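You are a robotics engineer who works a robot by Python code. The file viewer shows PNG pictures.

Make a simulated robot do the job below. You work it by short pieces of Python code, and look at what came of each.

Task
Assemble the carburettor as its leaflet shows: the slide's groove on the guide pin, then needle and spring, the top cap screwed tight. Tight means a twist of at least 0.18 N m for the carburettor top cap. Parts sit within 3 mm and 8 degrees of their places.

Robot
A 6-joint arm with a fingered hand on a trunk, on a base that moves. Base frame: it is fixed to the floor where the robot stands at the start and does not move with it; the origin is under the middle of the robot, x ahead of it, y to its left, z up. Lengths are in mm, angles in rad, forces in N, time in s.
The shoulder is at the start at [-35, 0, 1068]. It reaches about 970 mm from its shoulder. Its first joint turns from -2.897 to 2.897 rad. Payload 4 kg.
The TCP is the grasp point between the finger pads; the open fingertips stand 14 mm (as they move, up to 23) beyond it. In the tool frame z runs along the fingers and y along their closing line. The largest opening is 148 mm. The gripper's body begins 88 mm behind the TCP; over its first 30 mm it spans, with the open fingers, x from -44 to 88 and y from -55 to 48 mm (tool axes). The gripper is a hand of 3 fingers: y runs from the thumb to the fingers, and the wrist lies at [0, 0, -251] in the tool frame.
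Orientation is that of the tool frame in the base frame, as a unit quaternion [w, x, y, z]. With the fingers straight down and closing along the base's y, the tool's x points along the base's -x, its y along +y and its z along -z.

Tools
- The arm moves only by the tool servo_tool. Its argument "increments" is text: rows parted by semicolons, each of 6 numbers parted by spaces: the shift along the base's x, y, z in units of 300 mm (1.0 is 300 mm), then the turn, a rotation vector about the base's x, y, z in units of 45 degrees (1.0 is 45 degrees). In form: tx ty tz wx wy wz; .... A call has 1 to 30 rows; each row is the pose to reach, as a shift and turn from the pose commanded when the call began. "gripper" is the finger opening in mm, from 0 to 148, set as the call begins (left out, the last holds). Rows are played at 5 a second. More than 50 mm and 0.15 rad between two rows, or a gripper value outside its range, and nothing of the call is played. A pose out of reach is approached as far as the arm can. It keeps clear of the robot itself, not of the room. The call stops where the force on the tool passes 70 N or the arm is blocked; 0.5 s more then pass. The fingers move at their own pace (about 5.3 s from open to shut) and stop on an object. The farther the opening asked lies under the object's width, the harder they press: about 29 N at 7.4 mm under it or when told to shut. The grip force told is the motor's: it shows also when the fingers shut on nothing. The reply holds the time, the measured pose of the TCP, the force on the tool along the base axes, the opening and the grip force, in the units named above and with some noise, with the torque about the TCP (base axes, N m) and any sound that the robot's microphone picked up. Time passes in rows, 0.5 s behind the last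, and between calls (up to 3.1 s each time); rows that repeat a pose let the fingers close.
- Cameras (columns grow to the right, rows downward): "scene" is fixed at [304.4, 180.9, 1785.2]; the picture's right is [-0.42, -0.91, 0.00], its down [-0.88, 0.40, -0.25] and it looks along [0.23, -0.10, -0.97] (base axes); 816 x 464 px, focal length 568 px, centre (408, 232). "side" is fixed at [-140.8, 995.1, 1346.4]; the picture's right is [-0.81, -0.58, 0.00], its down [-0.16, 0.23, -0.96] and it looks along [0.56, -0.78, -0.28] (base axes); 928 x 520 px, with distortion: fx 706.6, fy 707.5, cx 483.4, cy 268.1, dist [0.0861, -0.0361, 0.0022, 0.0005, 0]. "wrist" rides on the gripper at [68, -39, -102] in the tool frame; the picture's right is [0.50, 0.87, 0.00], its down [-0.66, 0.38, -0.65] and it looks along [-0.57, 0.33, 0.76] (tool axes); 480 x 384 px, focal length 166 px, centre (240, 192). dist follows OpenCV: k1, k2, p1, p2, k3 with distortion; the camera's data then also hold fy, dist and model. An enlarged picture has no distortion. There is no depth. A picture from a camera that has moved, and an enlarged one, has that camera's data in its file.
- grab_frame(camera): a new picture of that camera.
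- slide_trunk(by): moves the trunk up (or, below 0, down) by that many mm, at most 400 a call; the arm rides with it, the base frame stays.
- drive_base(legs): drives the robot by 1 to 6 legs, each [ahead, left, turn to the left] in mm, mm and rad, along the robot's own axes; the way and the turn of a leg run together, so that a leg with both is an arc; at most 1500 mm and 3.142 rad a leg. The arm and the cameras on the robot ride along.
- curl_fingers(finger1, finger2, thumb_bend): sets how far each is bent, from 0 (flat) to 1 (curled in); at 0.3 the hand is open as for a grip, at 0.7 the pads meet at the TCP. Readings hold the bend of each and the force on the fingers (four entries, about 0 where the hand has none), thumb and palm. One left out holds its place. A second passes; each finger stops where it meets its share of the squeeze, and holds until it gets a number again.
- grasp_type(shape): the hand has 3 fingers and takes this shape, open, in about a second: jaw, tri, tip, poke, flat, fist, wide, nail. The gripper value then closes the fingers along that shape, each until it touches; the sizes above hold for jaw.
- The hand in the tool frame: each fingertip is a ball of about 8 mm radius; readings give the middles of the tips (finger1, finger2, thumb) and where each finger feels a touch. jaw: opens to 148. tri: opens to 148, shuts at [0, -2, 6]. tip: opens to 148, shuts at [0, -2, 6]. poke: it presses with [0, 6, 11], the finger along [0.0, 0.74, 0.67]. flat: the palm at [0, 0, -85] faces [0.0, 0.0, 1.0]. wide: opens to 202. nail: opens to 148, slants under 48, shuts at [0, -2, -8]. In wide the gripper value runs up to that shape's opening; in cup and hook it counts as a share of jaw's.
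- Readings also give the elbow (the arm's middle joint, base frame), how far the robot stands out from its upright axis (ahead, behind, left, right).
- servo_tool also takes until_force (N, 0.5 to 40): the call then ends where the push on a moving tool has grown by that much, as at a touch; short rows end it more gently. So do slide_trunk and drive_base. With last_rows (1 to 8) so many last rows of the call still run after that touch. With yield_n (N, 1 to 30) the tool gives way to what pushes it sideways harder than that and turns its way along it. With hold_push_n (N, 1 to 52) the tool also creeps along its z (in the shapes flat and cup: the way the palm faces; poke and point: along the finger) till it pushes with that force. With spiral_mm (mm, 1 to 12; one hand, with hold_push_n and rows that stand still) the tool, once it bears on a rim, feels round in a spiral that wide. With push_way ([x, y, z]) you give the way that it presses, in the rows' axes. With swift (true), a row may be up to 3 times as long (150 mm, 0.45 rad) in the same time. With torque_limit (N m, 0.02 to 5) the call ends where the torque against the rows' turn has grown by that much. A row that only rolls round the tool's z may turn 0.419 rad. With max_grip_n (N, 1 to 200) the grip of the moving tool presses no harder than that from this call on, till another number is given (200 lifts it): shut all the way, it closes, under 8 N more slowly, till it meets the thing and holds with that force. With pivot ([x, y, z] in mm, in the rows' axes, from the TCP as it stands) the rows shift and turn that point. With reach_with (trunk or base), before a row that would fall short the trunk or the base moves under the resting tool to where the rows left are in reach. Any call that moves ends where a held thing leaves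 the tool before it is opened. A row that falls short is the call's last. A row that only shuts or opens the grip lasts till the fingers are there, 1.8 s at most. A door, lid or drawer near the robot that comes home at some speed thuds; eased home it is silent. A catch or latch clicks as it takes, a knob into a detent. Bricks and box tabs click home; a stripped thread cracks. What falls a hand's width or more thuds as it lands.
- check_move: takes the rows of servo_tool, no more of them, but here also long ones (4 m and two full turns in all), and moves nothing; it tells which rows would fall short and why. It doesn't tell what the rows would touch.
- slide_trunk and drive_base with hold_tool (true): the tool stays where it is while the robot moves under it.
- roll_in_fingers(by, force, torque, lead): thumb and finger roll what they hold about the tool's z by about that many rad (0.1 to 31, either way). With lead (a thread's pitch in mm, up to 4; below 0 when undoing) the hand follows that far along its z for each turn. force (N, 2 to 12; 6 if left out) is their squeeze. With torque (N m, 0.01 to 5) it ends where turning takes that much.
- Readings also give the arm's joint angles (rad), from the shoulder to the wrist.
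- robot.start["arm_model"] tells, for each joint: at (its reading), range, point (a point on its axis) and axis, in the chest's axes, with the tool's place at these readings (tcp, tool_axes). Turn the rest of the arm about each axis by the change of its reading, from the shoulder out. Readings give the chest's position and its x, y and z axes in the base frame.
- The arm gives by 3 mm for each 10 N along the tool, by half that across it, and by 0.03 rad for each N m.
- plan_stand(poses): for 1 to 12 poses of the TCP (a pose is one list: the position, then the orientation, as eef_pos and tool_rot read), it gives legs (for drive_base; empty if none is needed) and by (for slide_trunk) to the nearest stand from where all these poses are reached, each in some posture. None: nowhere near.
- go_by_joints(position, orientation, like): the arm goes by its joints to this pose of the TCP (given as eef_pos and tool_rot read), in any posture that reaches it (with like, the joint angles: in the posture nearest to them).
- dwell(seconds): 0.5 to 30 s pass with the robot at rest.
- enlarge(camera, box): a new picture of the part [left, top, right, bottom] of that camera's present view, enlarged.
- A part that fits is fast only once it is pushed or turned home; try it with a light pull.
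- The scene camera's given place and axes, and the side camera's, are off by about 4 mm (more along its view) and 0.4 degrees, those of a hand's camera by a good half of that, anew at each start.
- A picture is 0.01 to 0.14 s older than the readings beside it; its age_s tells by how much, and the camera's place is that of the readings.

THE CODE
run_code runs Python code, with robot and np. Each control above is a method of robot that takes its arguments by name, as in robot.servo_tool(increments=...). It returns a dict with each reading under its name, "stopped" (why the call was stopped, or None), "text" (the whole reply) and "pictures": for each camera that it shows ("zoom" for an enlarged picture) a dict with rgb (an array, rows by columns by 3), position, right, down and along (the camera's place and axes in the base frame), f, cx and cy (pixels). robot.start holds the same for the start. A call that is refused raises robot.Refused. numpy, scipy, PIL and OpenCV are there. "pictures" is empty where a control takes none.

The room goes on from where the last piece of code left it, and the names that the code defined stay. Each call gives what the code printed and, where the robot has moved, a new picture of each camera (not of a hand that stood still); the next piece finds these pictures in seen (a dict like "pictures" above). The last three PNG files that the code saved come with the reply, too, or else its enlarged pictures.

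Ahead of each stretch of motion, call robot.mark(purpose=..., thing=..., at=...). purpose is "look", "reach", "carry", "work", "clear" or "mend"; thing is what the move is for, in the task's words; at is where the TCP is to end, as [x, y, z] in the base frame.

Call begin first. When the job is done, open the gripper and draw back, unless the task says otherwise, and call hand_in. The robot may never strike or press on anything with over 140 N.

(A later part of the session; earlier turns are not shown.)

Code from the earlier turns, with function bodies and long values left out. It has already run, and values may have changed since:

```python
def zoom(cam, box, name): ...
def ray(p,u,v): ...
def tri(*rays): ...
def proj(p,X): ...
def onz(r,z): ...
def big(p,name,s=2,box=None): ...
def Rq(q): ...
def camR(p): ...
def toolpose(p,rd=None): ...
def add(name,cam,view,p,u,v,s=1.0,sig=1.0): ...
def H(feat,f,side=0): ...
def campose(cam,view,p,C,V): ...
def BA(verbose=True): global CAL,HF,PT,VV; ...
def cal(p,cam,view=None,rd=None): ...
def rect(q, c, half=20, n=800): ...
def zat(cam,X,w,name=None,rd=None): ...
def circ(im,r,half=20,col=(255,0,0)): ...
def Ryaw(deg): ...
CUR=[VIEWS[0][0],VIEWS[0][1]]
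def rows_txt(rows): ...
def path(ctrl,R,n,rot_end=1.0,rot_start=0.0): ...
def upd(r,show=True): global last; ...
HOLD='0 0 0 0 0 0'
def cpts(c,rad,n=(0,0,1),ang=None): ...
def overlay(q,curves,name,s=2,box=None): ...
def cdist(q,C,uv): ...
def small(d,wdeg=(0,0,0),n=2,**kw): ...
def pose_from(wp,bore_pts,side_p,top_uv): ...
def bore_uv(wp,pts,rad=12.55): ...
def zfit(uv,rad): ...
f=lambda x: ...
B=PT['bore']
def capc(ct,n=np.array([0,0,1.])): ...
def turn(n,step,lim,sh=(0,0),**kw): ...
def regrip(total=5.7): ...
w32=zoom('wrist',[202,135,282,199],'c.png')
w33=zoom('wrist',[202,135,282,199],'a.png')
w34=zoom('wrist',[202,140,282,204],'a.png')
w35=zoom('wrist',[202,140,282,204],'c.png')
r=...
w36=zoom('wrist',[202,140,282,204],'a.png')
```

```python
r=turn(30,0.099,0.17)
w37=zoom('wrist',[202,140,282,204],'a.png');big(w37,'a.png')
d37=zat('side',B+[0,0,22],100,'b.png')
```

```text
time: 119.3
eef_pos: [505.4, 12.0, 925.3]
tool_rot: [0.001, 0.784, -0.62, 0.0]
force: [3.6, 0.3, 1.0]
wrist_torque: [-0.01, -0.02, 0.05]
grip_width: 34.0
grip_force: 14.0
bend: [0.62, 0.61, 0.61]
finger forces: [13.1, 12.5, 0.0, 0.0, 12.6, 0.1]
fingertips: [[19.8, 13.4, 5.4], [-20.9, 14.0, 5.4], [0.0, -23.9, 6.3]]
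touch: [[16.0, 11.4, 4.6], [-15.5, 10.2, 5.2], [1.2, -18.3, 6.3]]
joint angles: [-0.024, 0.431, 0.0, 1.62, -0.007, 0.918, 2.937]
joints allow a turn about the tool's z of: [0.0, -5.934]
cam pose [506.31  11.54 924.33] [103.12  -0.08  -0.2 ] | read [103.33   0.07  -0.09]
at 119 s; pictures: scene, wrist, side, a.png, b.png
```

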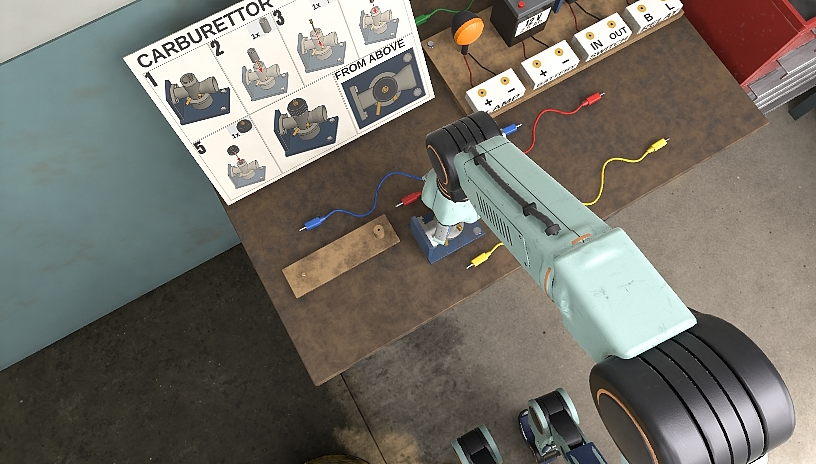

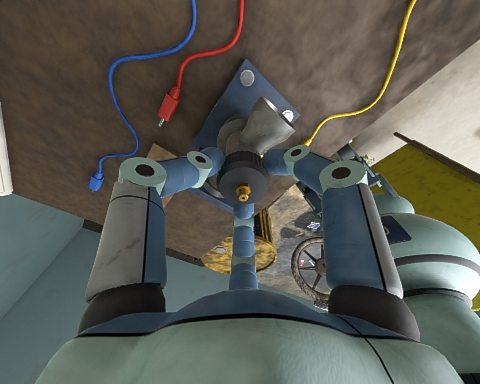

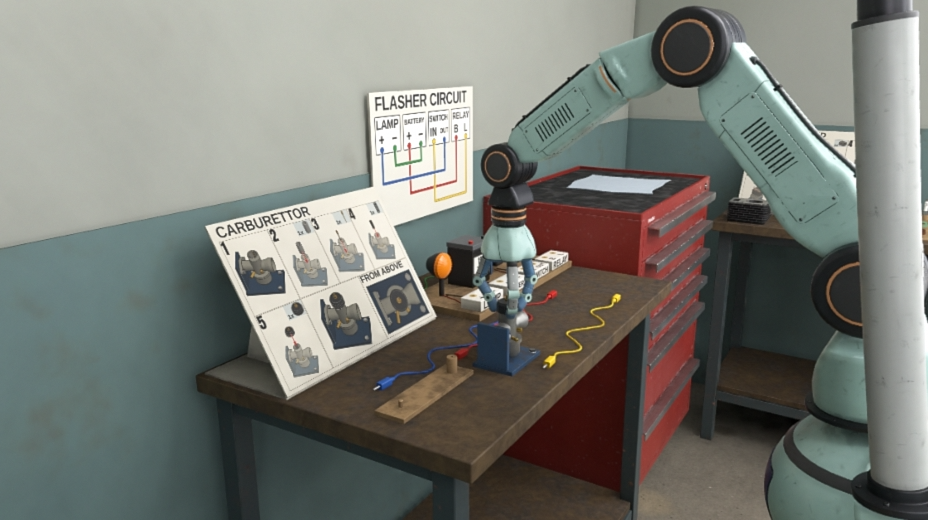

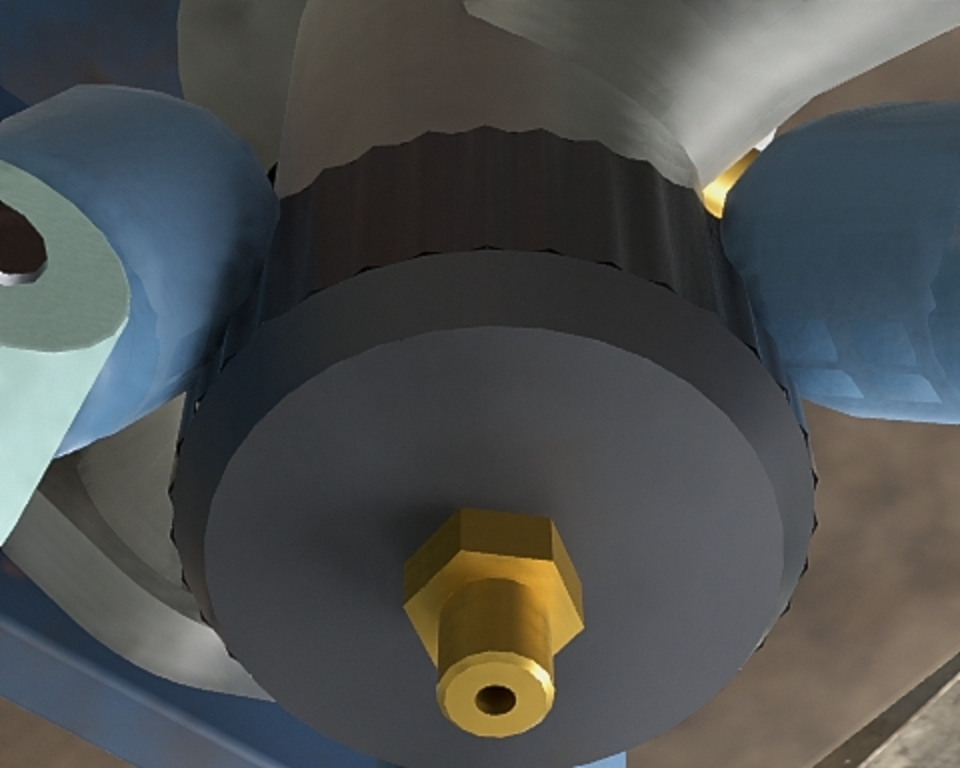

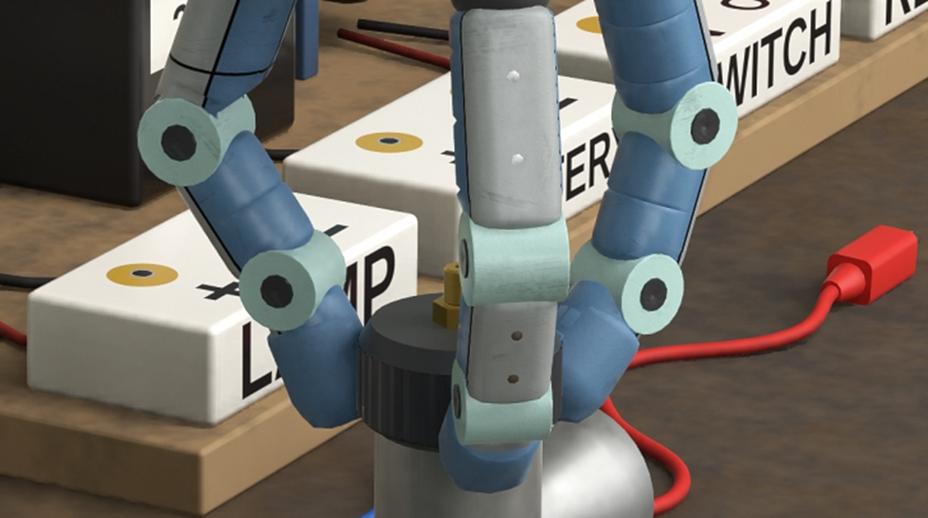

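```python
def regrip(total=5.7,up=0.8):
    sh=np.array([0.2,0,up])
    n=int(np.ceil((total-0.37)/0.411))
    angs=np.cumsum([0.2]+[(total-0.37)/n]*n+[0.17])
    rows=[(sh*0,[0,0,0]),(sh*0.3,[0,0,0]),(sh,[0,0,0])]+[(sh,[0,0,a]) for a in angs]
    upd(robot.servo_tool(increments=rows_txt(rows),gripper=50),False)
    return upd(robot.servo_tool(increments=HOLD,gripper=0,max_grip_n=14))
robot.mark(purpose='work',thing='top cap',at=[float(B[0]),float(B[1]),927.])
r=regrip(5.7,3.0)
w38=zoom('wrist',[202,140,282,204],'c.png');big(w38,'c.png')
if min(r['finger forces'][0],r['finger forces'][1],r['finger forces'][4])>2:
    r=turn(30,0.095,0.17)
w39=zoom('wrist',[202,140,282,204],'a.png');big(w39,'a.png')
d39=zat('side',B+[0,0,22],100,'b.png')
```

```text
time: 125.4
eef_pos: [505.6, 12.1, 926.3]
tool_rot: [-0.004, -0.574, 0.819, 0.001]
force: [1.4, 0.0, 0.3]
mean force: [0.21, -0.01, 0.27]
wrist_torque: [-0.01, 0.0, 0.01]
grip_width: 35.5
grip_force: 9.7
bend: [0.61, 0.61, 0.6]
finger forces: [7.7, 8.2, 0.0, 0.1, 8.5, 0.1]
fingertips: [[21.3, 11.7, 4.9], [-20.8, 13.3, 5.4], [0.0, -25.3, 5.8]]
touch: [[16.0, 10.1, 5.0], [-16.6, 9.1, 4.6], [0.3, -20.5, 6.2]]
joint angles: [-0.024, 0.433, 0.0, 1.611, -0.009, 0.932, -2.765]
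joints allow a turn about the tool's z of: [5.76, -0.175]
cam pose [504.59  11.87 925.4 ] [70.12  0.4  -0.3 ] | read [70.05  0.44 -0.17]
time: 132.0
eef_pos: [505.5, 12.4, 926.0]
tool_rot: [-0.001, 0.727, 0.686, 0.003]
force: [0.6, 0.7, -0.2]
wrist_torque: [-0.02, -0.02, 0.06]
grip_width: 34.4
grip_force: 13.4
bend: [0.61, 0.61, 0.61]
finger forces: [10.2, 9.7, 0.1, 0.0, 9.0, 0.0]
fingertips: [[21.3, 13.0, 5.4], [-19.9, 13.5, 6.2], [-0.4, -23.9, 4.4]]
touch: [[15.4, 11.6, 5.6], [-15.9, 10.9, 5.7], [1.0, -18.2, 4.7]]
joint angles: [-0.021, 0.428, 0.0, 1.621, 0.002, 0.918, 0.077]
joints allow a turn about the tool's z of: [2.793, -2.967]
cam pose [505.4   11.85 925.09] [-93.25  -0.12   0.32] | read [-93.32  -0.17   0.32]
at 132 s; pictures: scene, wrist, side, c.png, a.png, b.png
```

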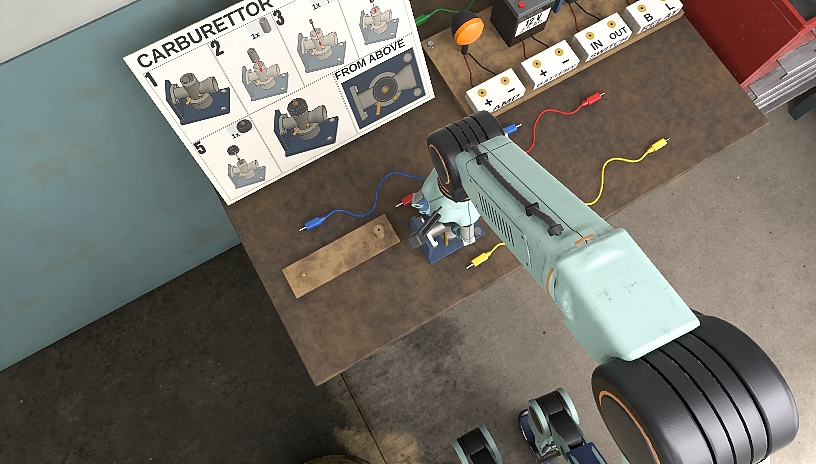

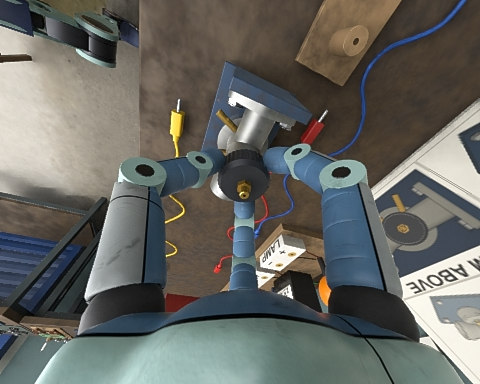

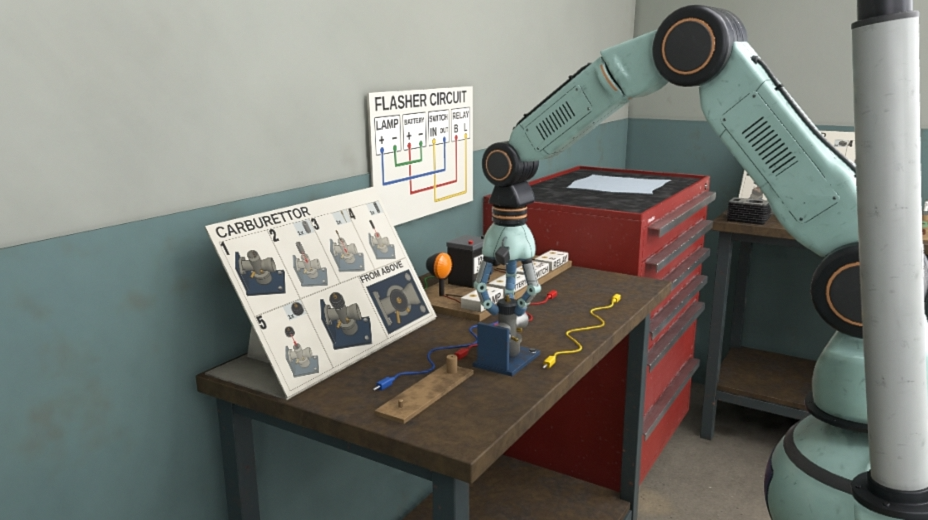

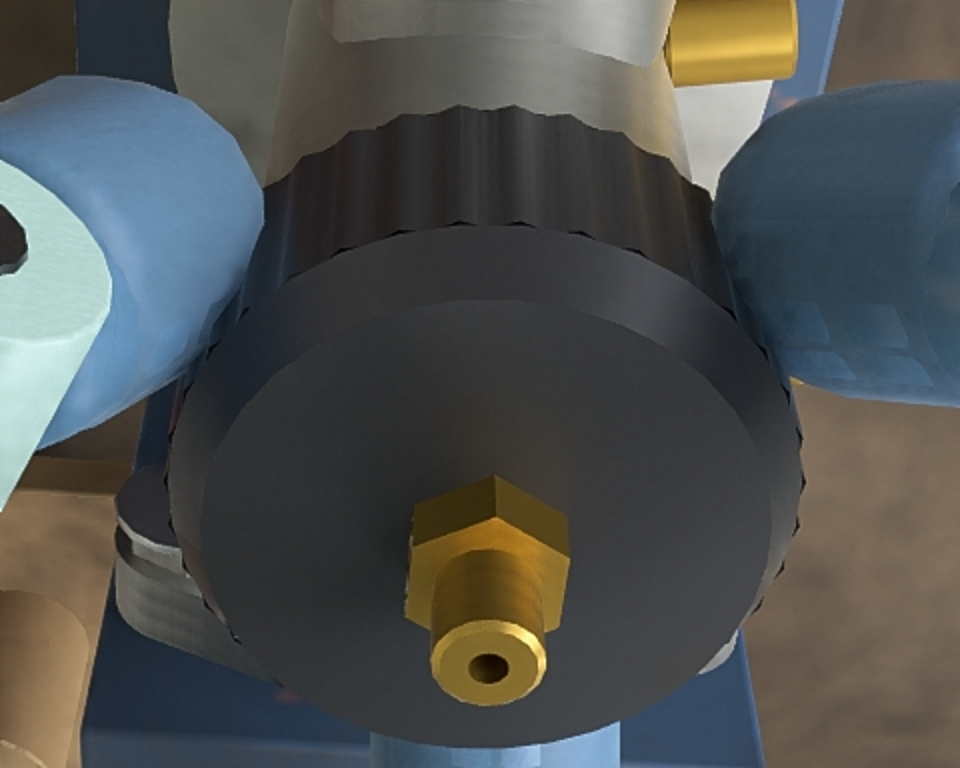

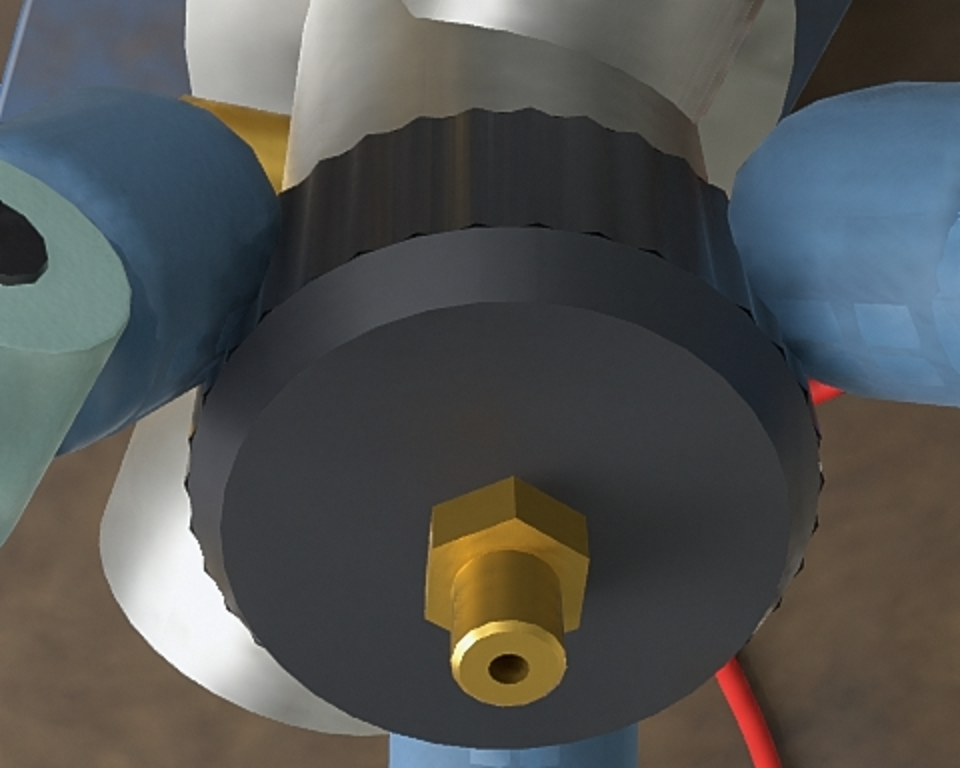

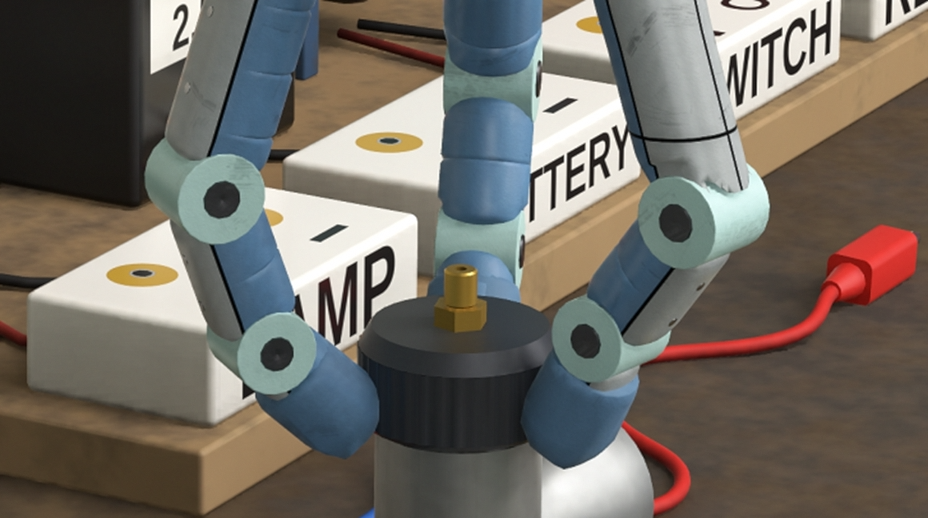

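```python
def turn(n,step,lim,**kw):
    rows=[([0,0,-0.16*step*k],[0,0,-step*k]) for k in range(1,n+1)]
    return upd(robot.servo_tool(increments=rows_txt(rows),torque_limit=lim,**kw))
r=turn(30,0.095,0.17)
w40=zoom('wrist',[202,140,282,204],'a.png');big(w40,'a.png')
d40=zat('side',B+[0,0,22],100,'b.png')
```

```text
time: 135.9
eef_pos: [504.8, 12.7, 924.9]
tool_rot: [0.0, 0.98, 0.198, 0.004]
force: [0.8, -0.1, 0.3]
wrist_torque: [-0.04, -0.03, 0.18]
grip_width: 34.2
grip_force: 13.8
bend: [0.61, 0.61, 0.61]
finger forces: [13.8, 14.3, 0.0, 0.1, 13.2, 0.1]
fingertips: [[21.3, 13.0, 5.4], [-20.5, 13.9, 5.3], [-0.4, -23.9, 4.4]]
touch: [[16.0, 10.5, 5.1], [-16.4, 11.1, 5.8], [1.5, -18.6, 5.1]]
joint angles: [-0.024, 0.426, 0.0, 1.625, -0.003, 0.913, 1.197]
joints allow a turn about the tool's z of: [1.745, -4.189]
stopped in row 13: the torque grew by the amount asked; the commanded pose is now the measured one
cam pose [505.23  12.29 926.08] [-157.12   -0.33    0.04] | read [-157.16   -0.45    0.09]
at 136 s; pictures: scene, wrist, side, a.png, b.png
```

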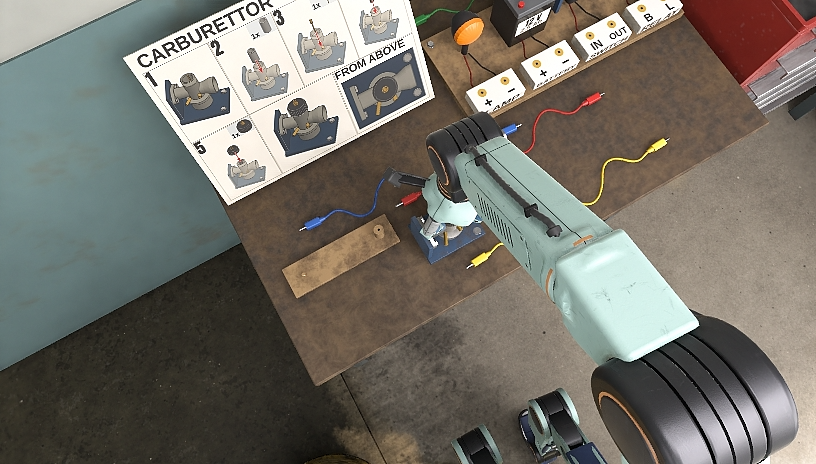

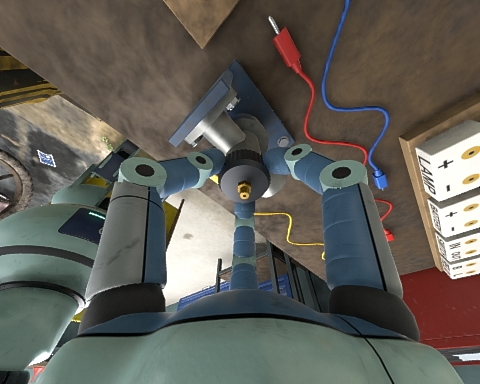

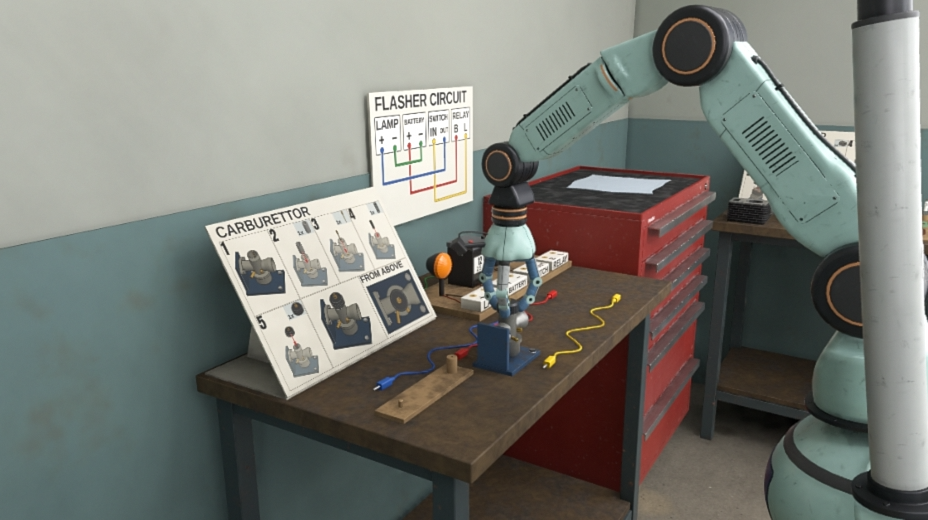

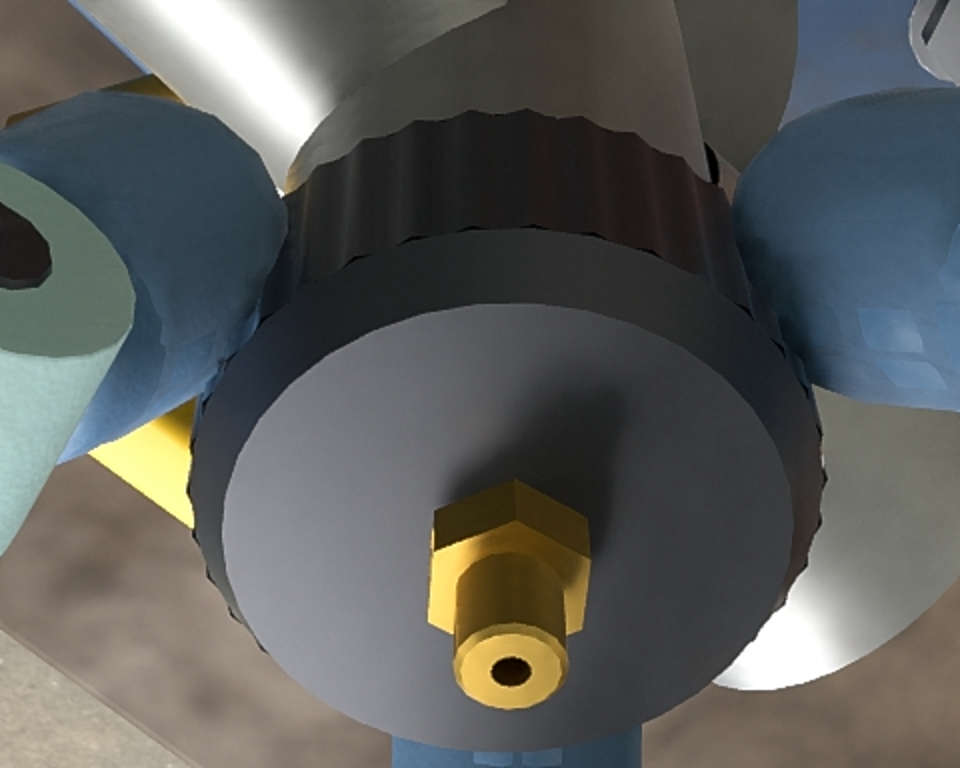

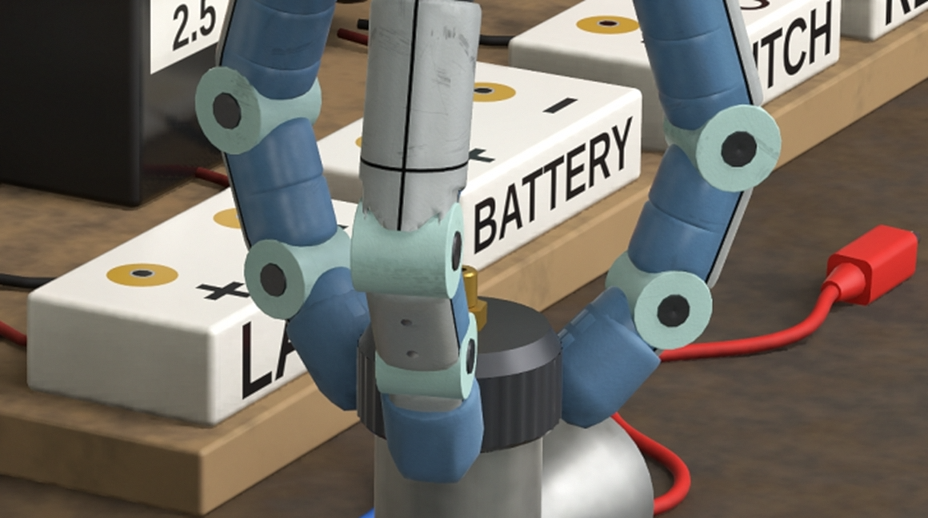

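```python
r=turn(10,0.03,0.10)
w41=zoom('wrist',[202,140,282,204],'a.png');big(w41,'a.png')
```

```text
time: 139.8
eef_pos: [504.9, 12.9, 924.8]
tool_rot: [0.003, 0.997, 0.074, 0.005]
force: [0.0, -0.1, 0.1]
wrist_torque: [-0.01, 0.01, 0.29]
grip_width: 34.6
grip_force: 14.1
bend: [0.61, 0.61, 0.61]
finger forces: [12.2, 15.0, 0.0, 0.1, 13.5, 0.0]
fingertips: [[20.7, 13.9, 6.7], [-19.9, 14.4, 5.6], [-0.4, -23.9, 4.4]]
touch: [[17.3, 11.6, 5.4], [-16.2, 11.0, 6.4], [1.3, -19.0, 4.6]]
joint angles: [-0.028, 0.424, 0.0, 1.628, -0.014, 0.908, 1.457]
joints allow a turn about the tool's z of: [1.396, -4.363]
stopped in row 10: the torque grew by the amount asked; the commanded pose is now the measured one
cam pose [504.35  12.92 925.21] [-171.45   -0.59   -0.27] | read [-171.51   -0.6    -0.3 ]
at 140 s; pictures: scene, wrist, side, a.png
```

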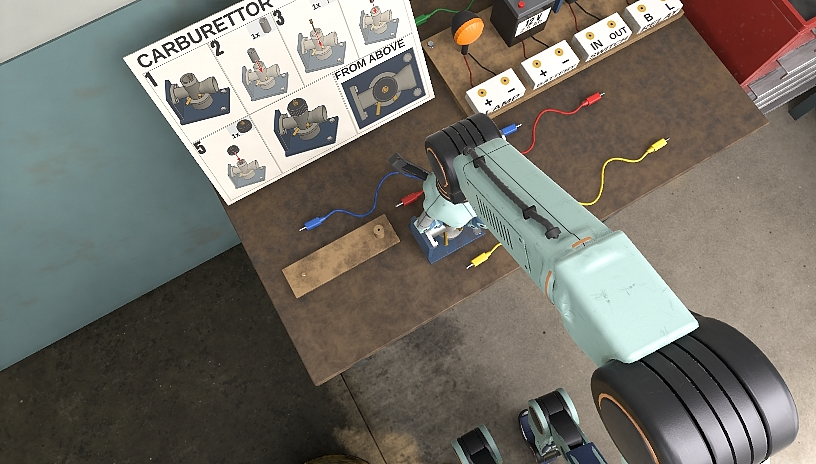

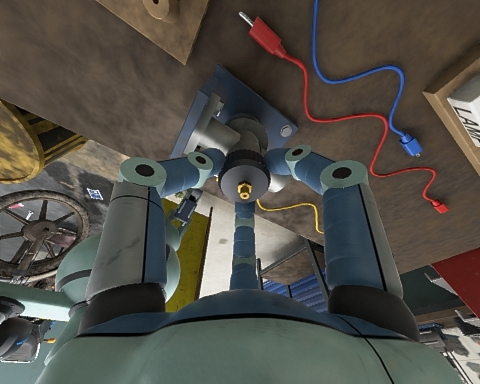

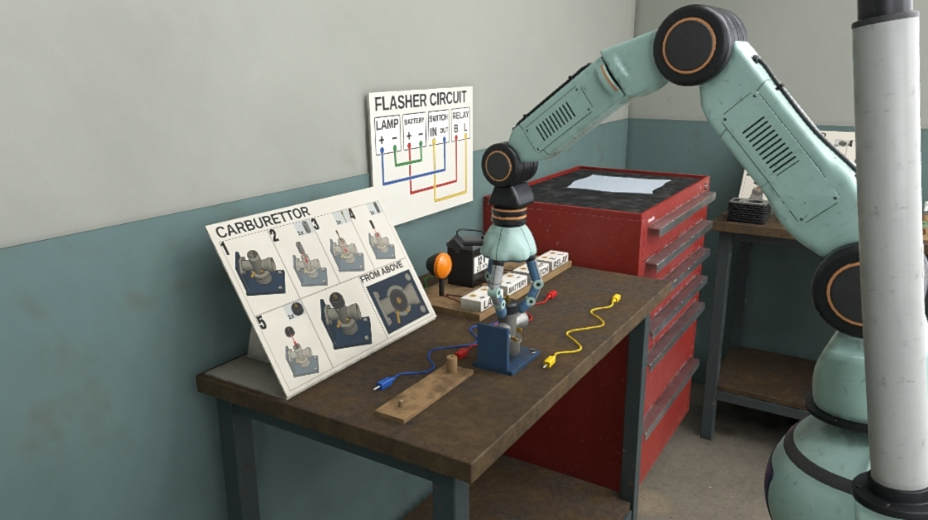

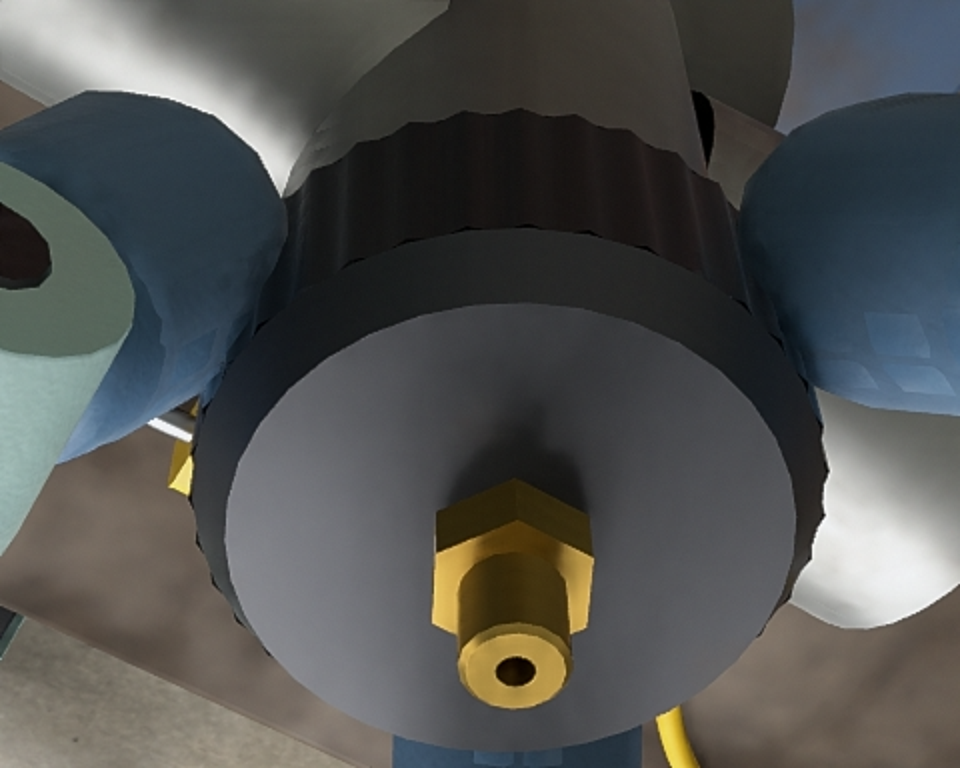

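```python
p=CUR[1].copy();tgt=np.array([410,-60,1130.])
rows=[(np.zeros(3),np.zeros(3))]*3+path([[p[0],p[1],1010],[p[0],p[1],1080],tgt],None,12)
print(robot.check_move(increments=rows_txt(rows))['text'])
robot.mark(purpose='clear',thing='top cap',at=[float(v) for v in tgt])
r=upd(robot.servo_tool(increments=rows_txt(rows),gripper=90))
d42=zat('side',B+[0,0,22],100,'a.png')
s42=zoom('scene',[275,180,495,305],'b.png')
s43=zoom('scene',[265,90,350,165],'c.png')
print(proj(cal(d42,'side'),B+[0,0,21]))
```

```text
every row is in reach
fingertips at the last pose, as now bent (base frame): [[434.0, -71.0, 1125.0], [394.0, -77.0, 1124.0], [408.0, -36.0, 1125.0]]
time: 144.0
eef_pos: [410.5, -59.0, 1131.0]
tool_rot: [0.003, 0.998, 0.07, 0.006]
force: [-1.0, -0.6, -0.1]
wrist_torque: [0.03, -0.02, 0.02]
grip_width: 90.1
grip_force: 0.0
bend: [0.46, 0.46, 0.46]
finger forces: [0.0, 0.0, 0.0, 0.0, 0.0, 0.1]
fingertips: [[46.1, 26.9, 6.3], [-44.2, 27.3, 6.3], [0.1, -53.2, 5.6]]
joint angles: [0.15, 0.007, 0.0, 1.641, 0.023, 1.312, 1.276]
joints allow a turn about the tool's z of: [1.745, -4.189]
cam pose [ 409.39  -59.82 1130.61] [-172.02   -0.66   -0.25] | read [-171.98   -0.71   -0.29]
[460.33 268.51]
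at 144 s; pictures: scene, wrist, side, a.png, b.png, c.png
```

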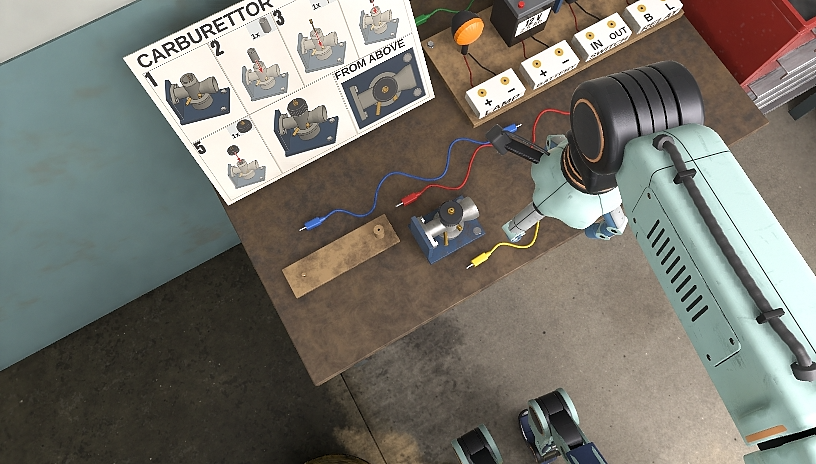

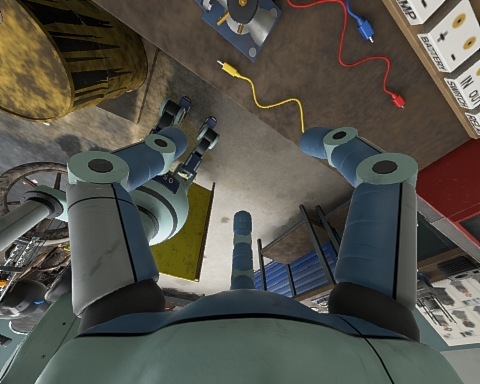

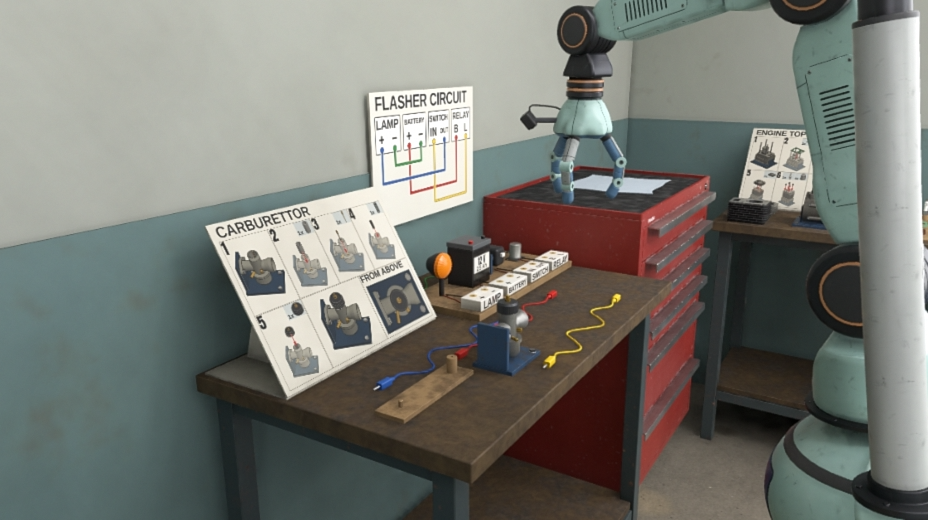

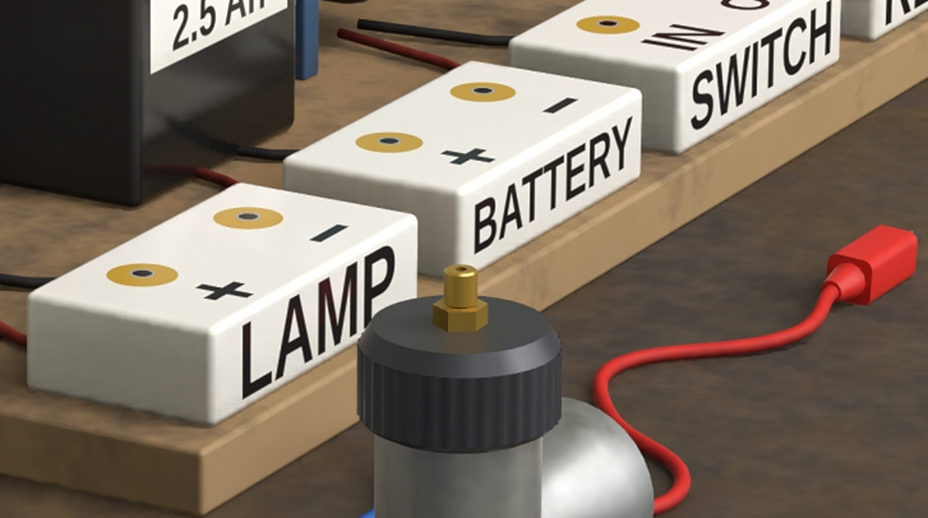

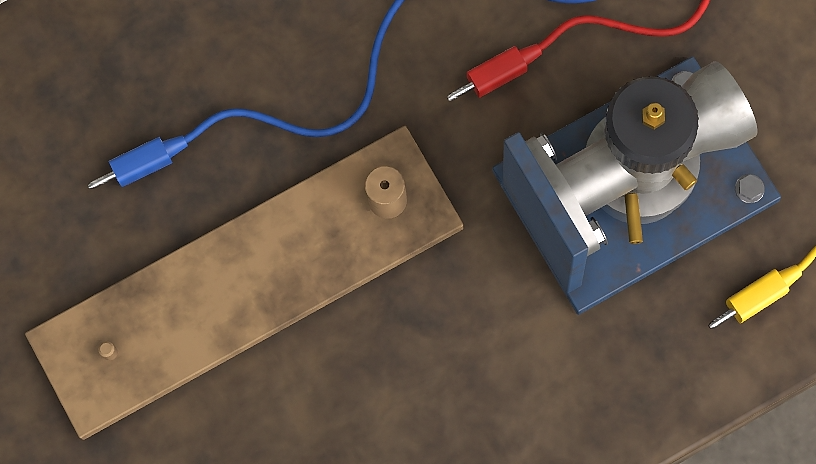

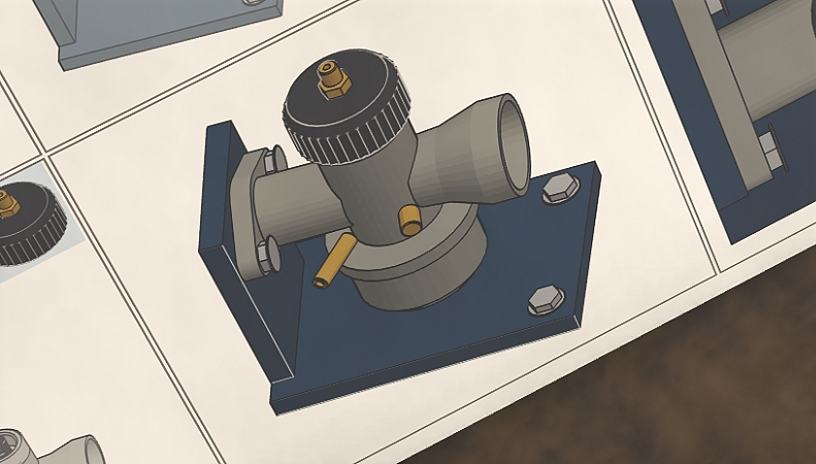

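Request:
hand_in()

```text
Handed in.
```

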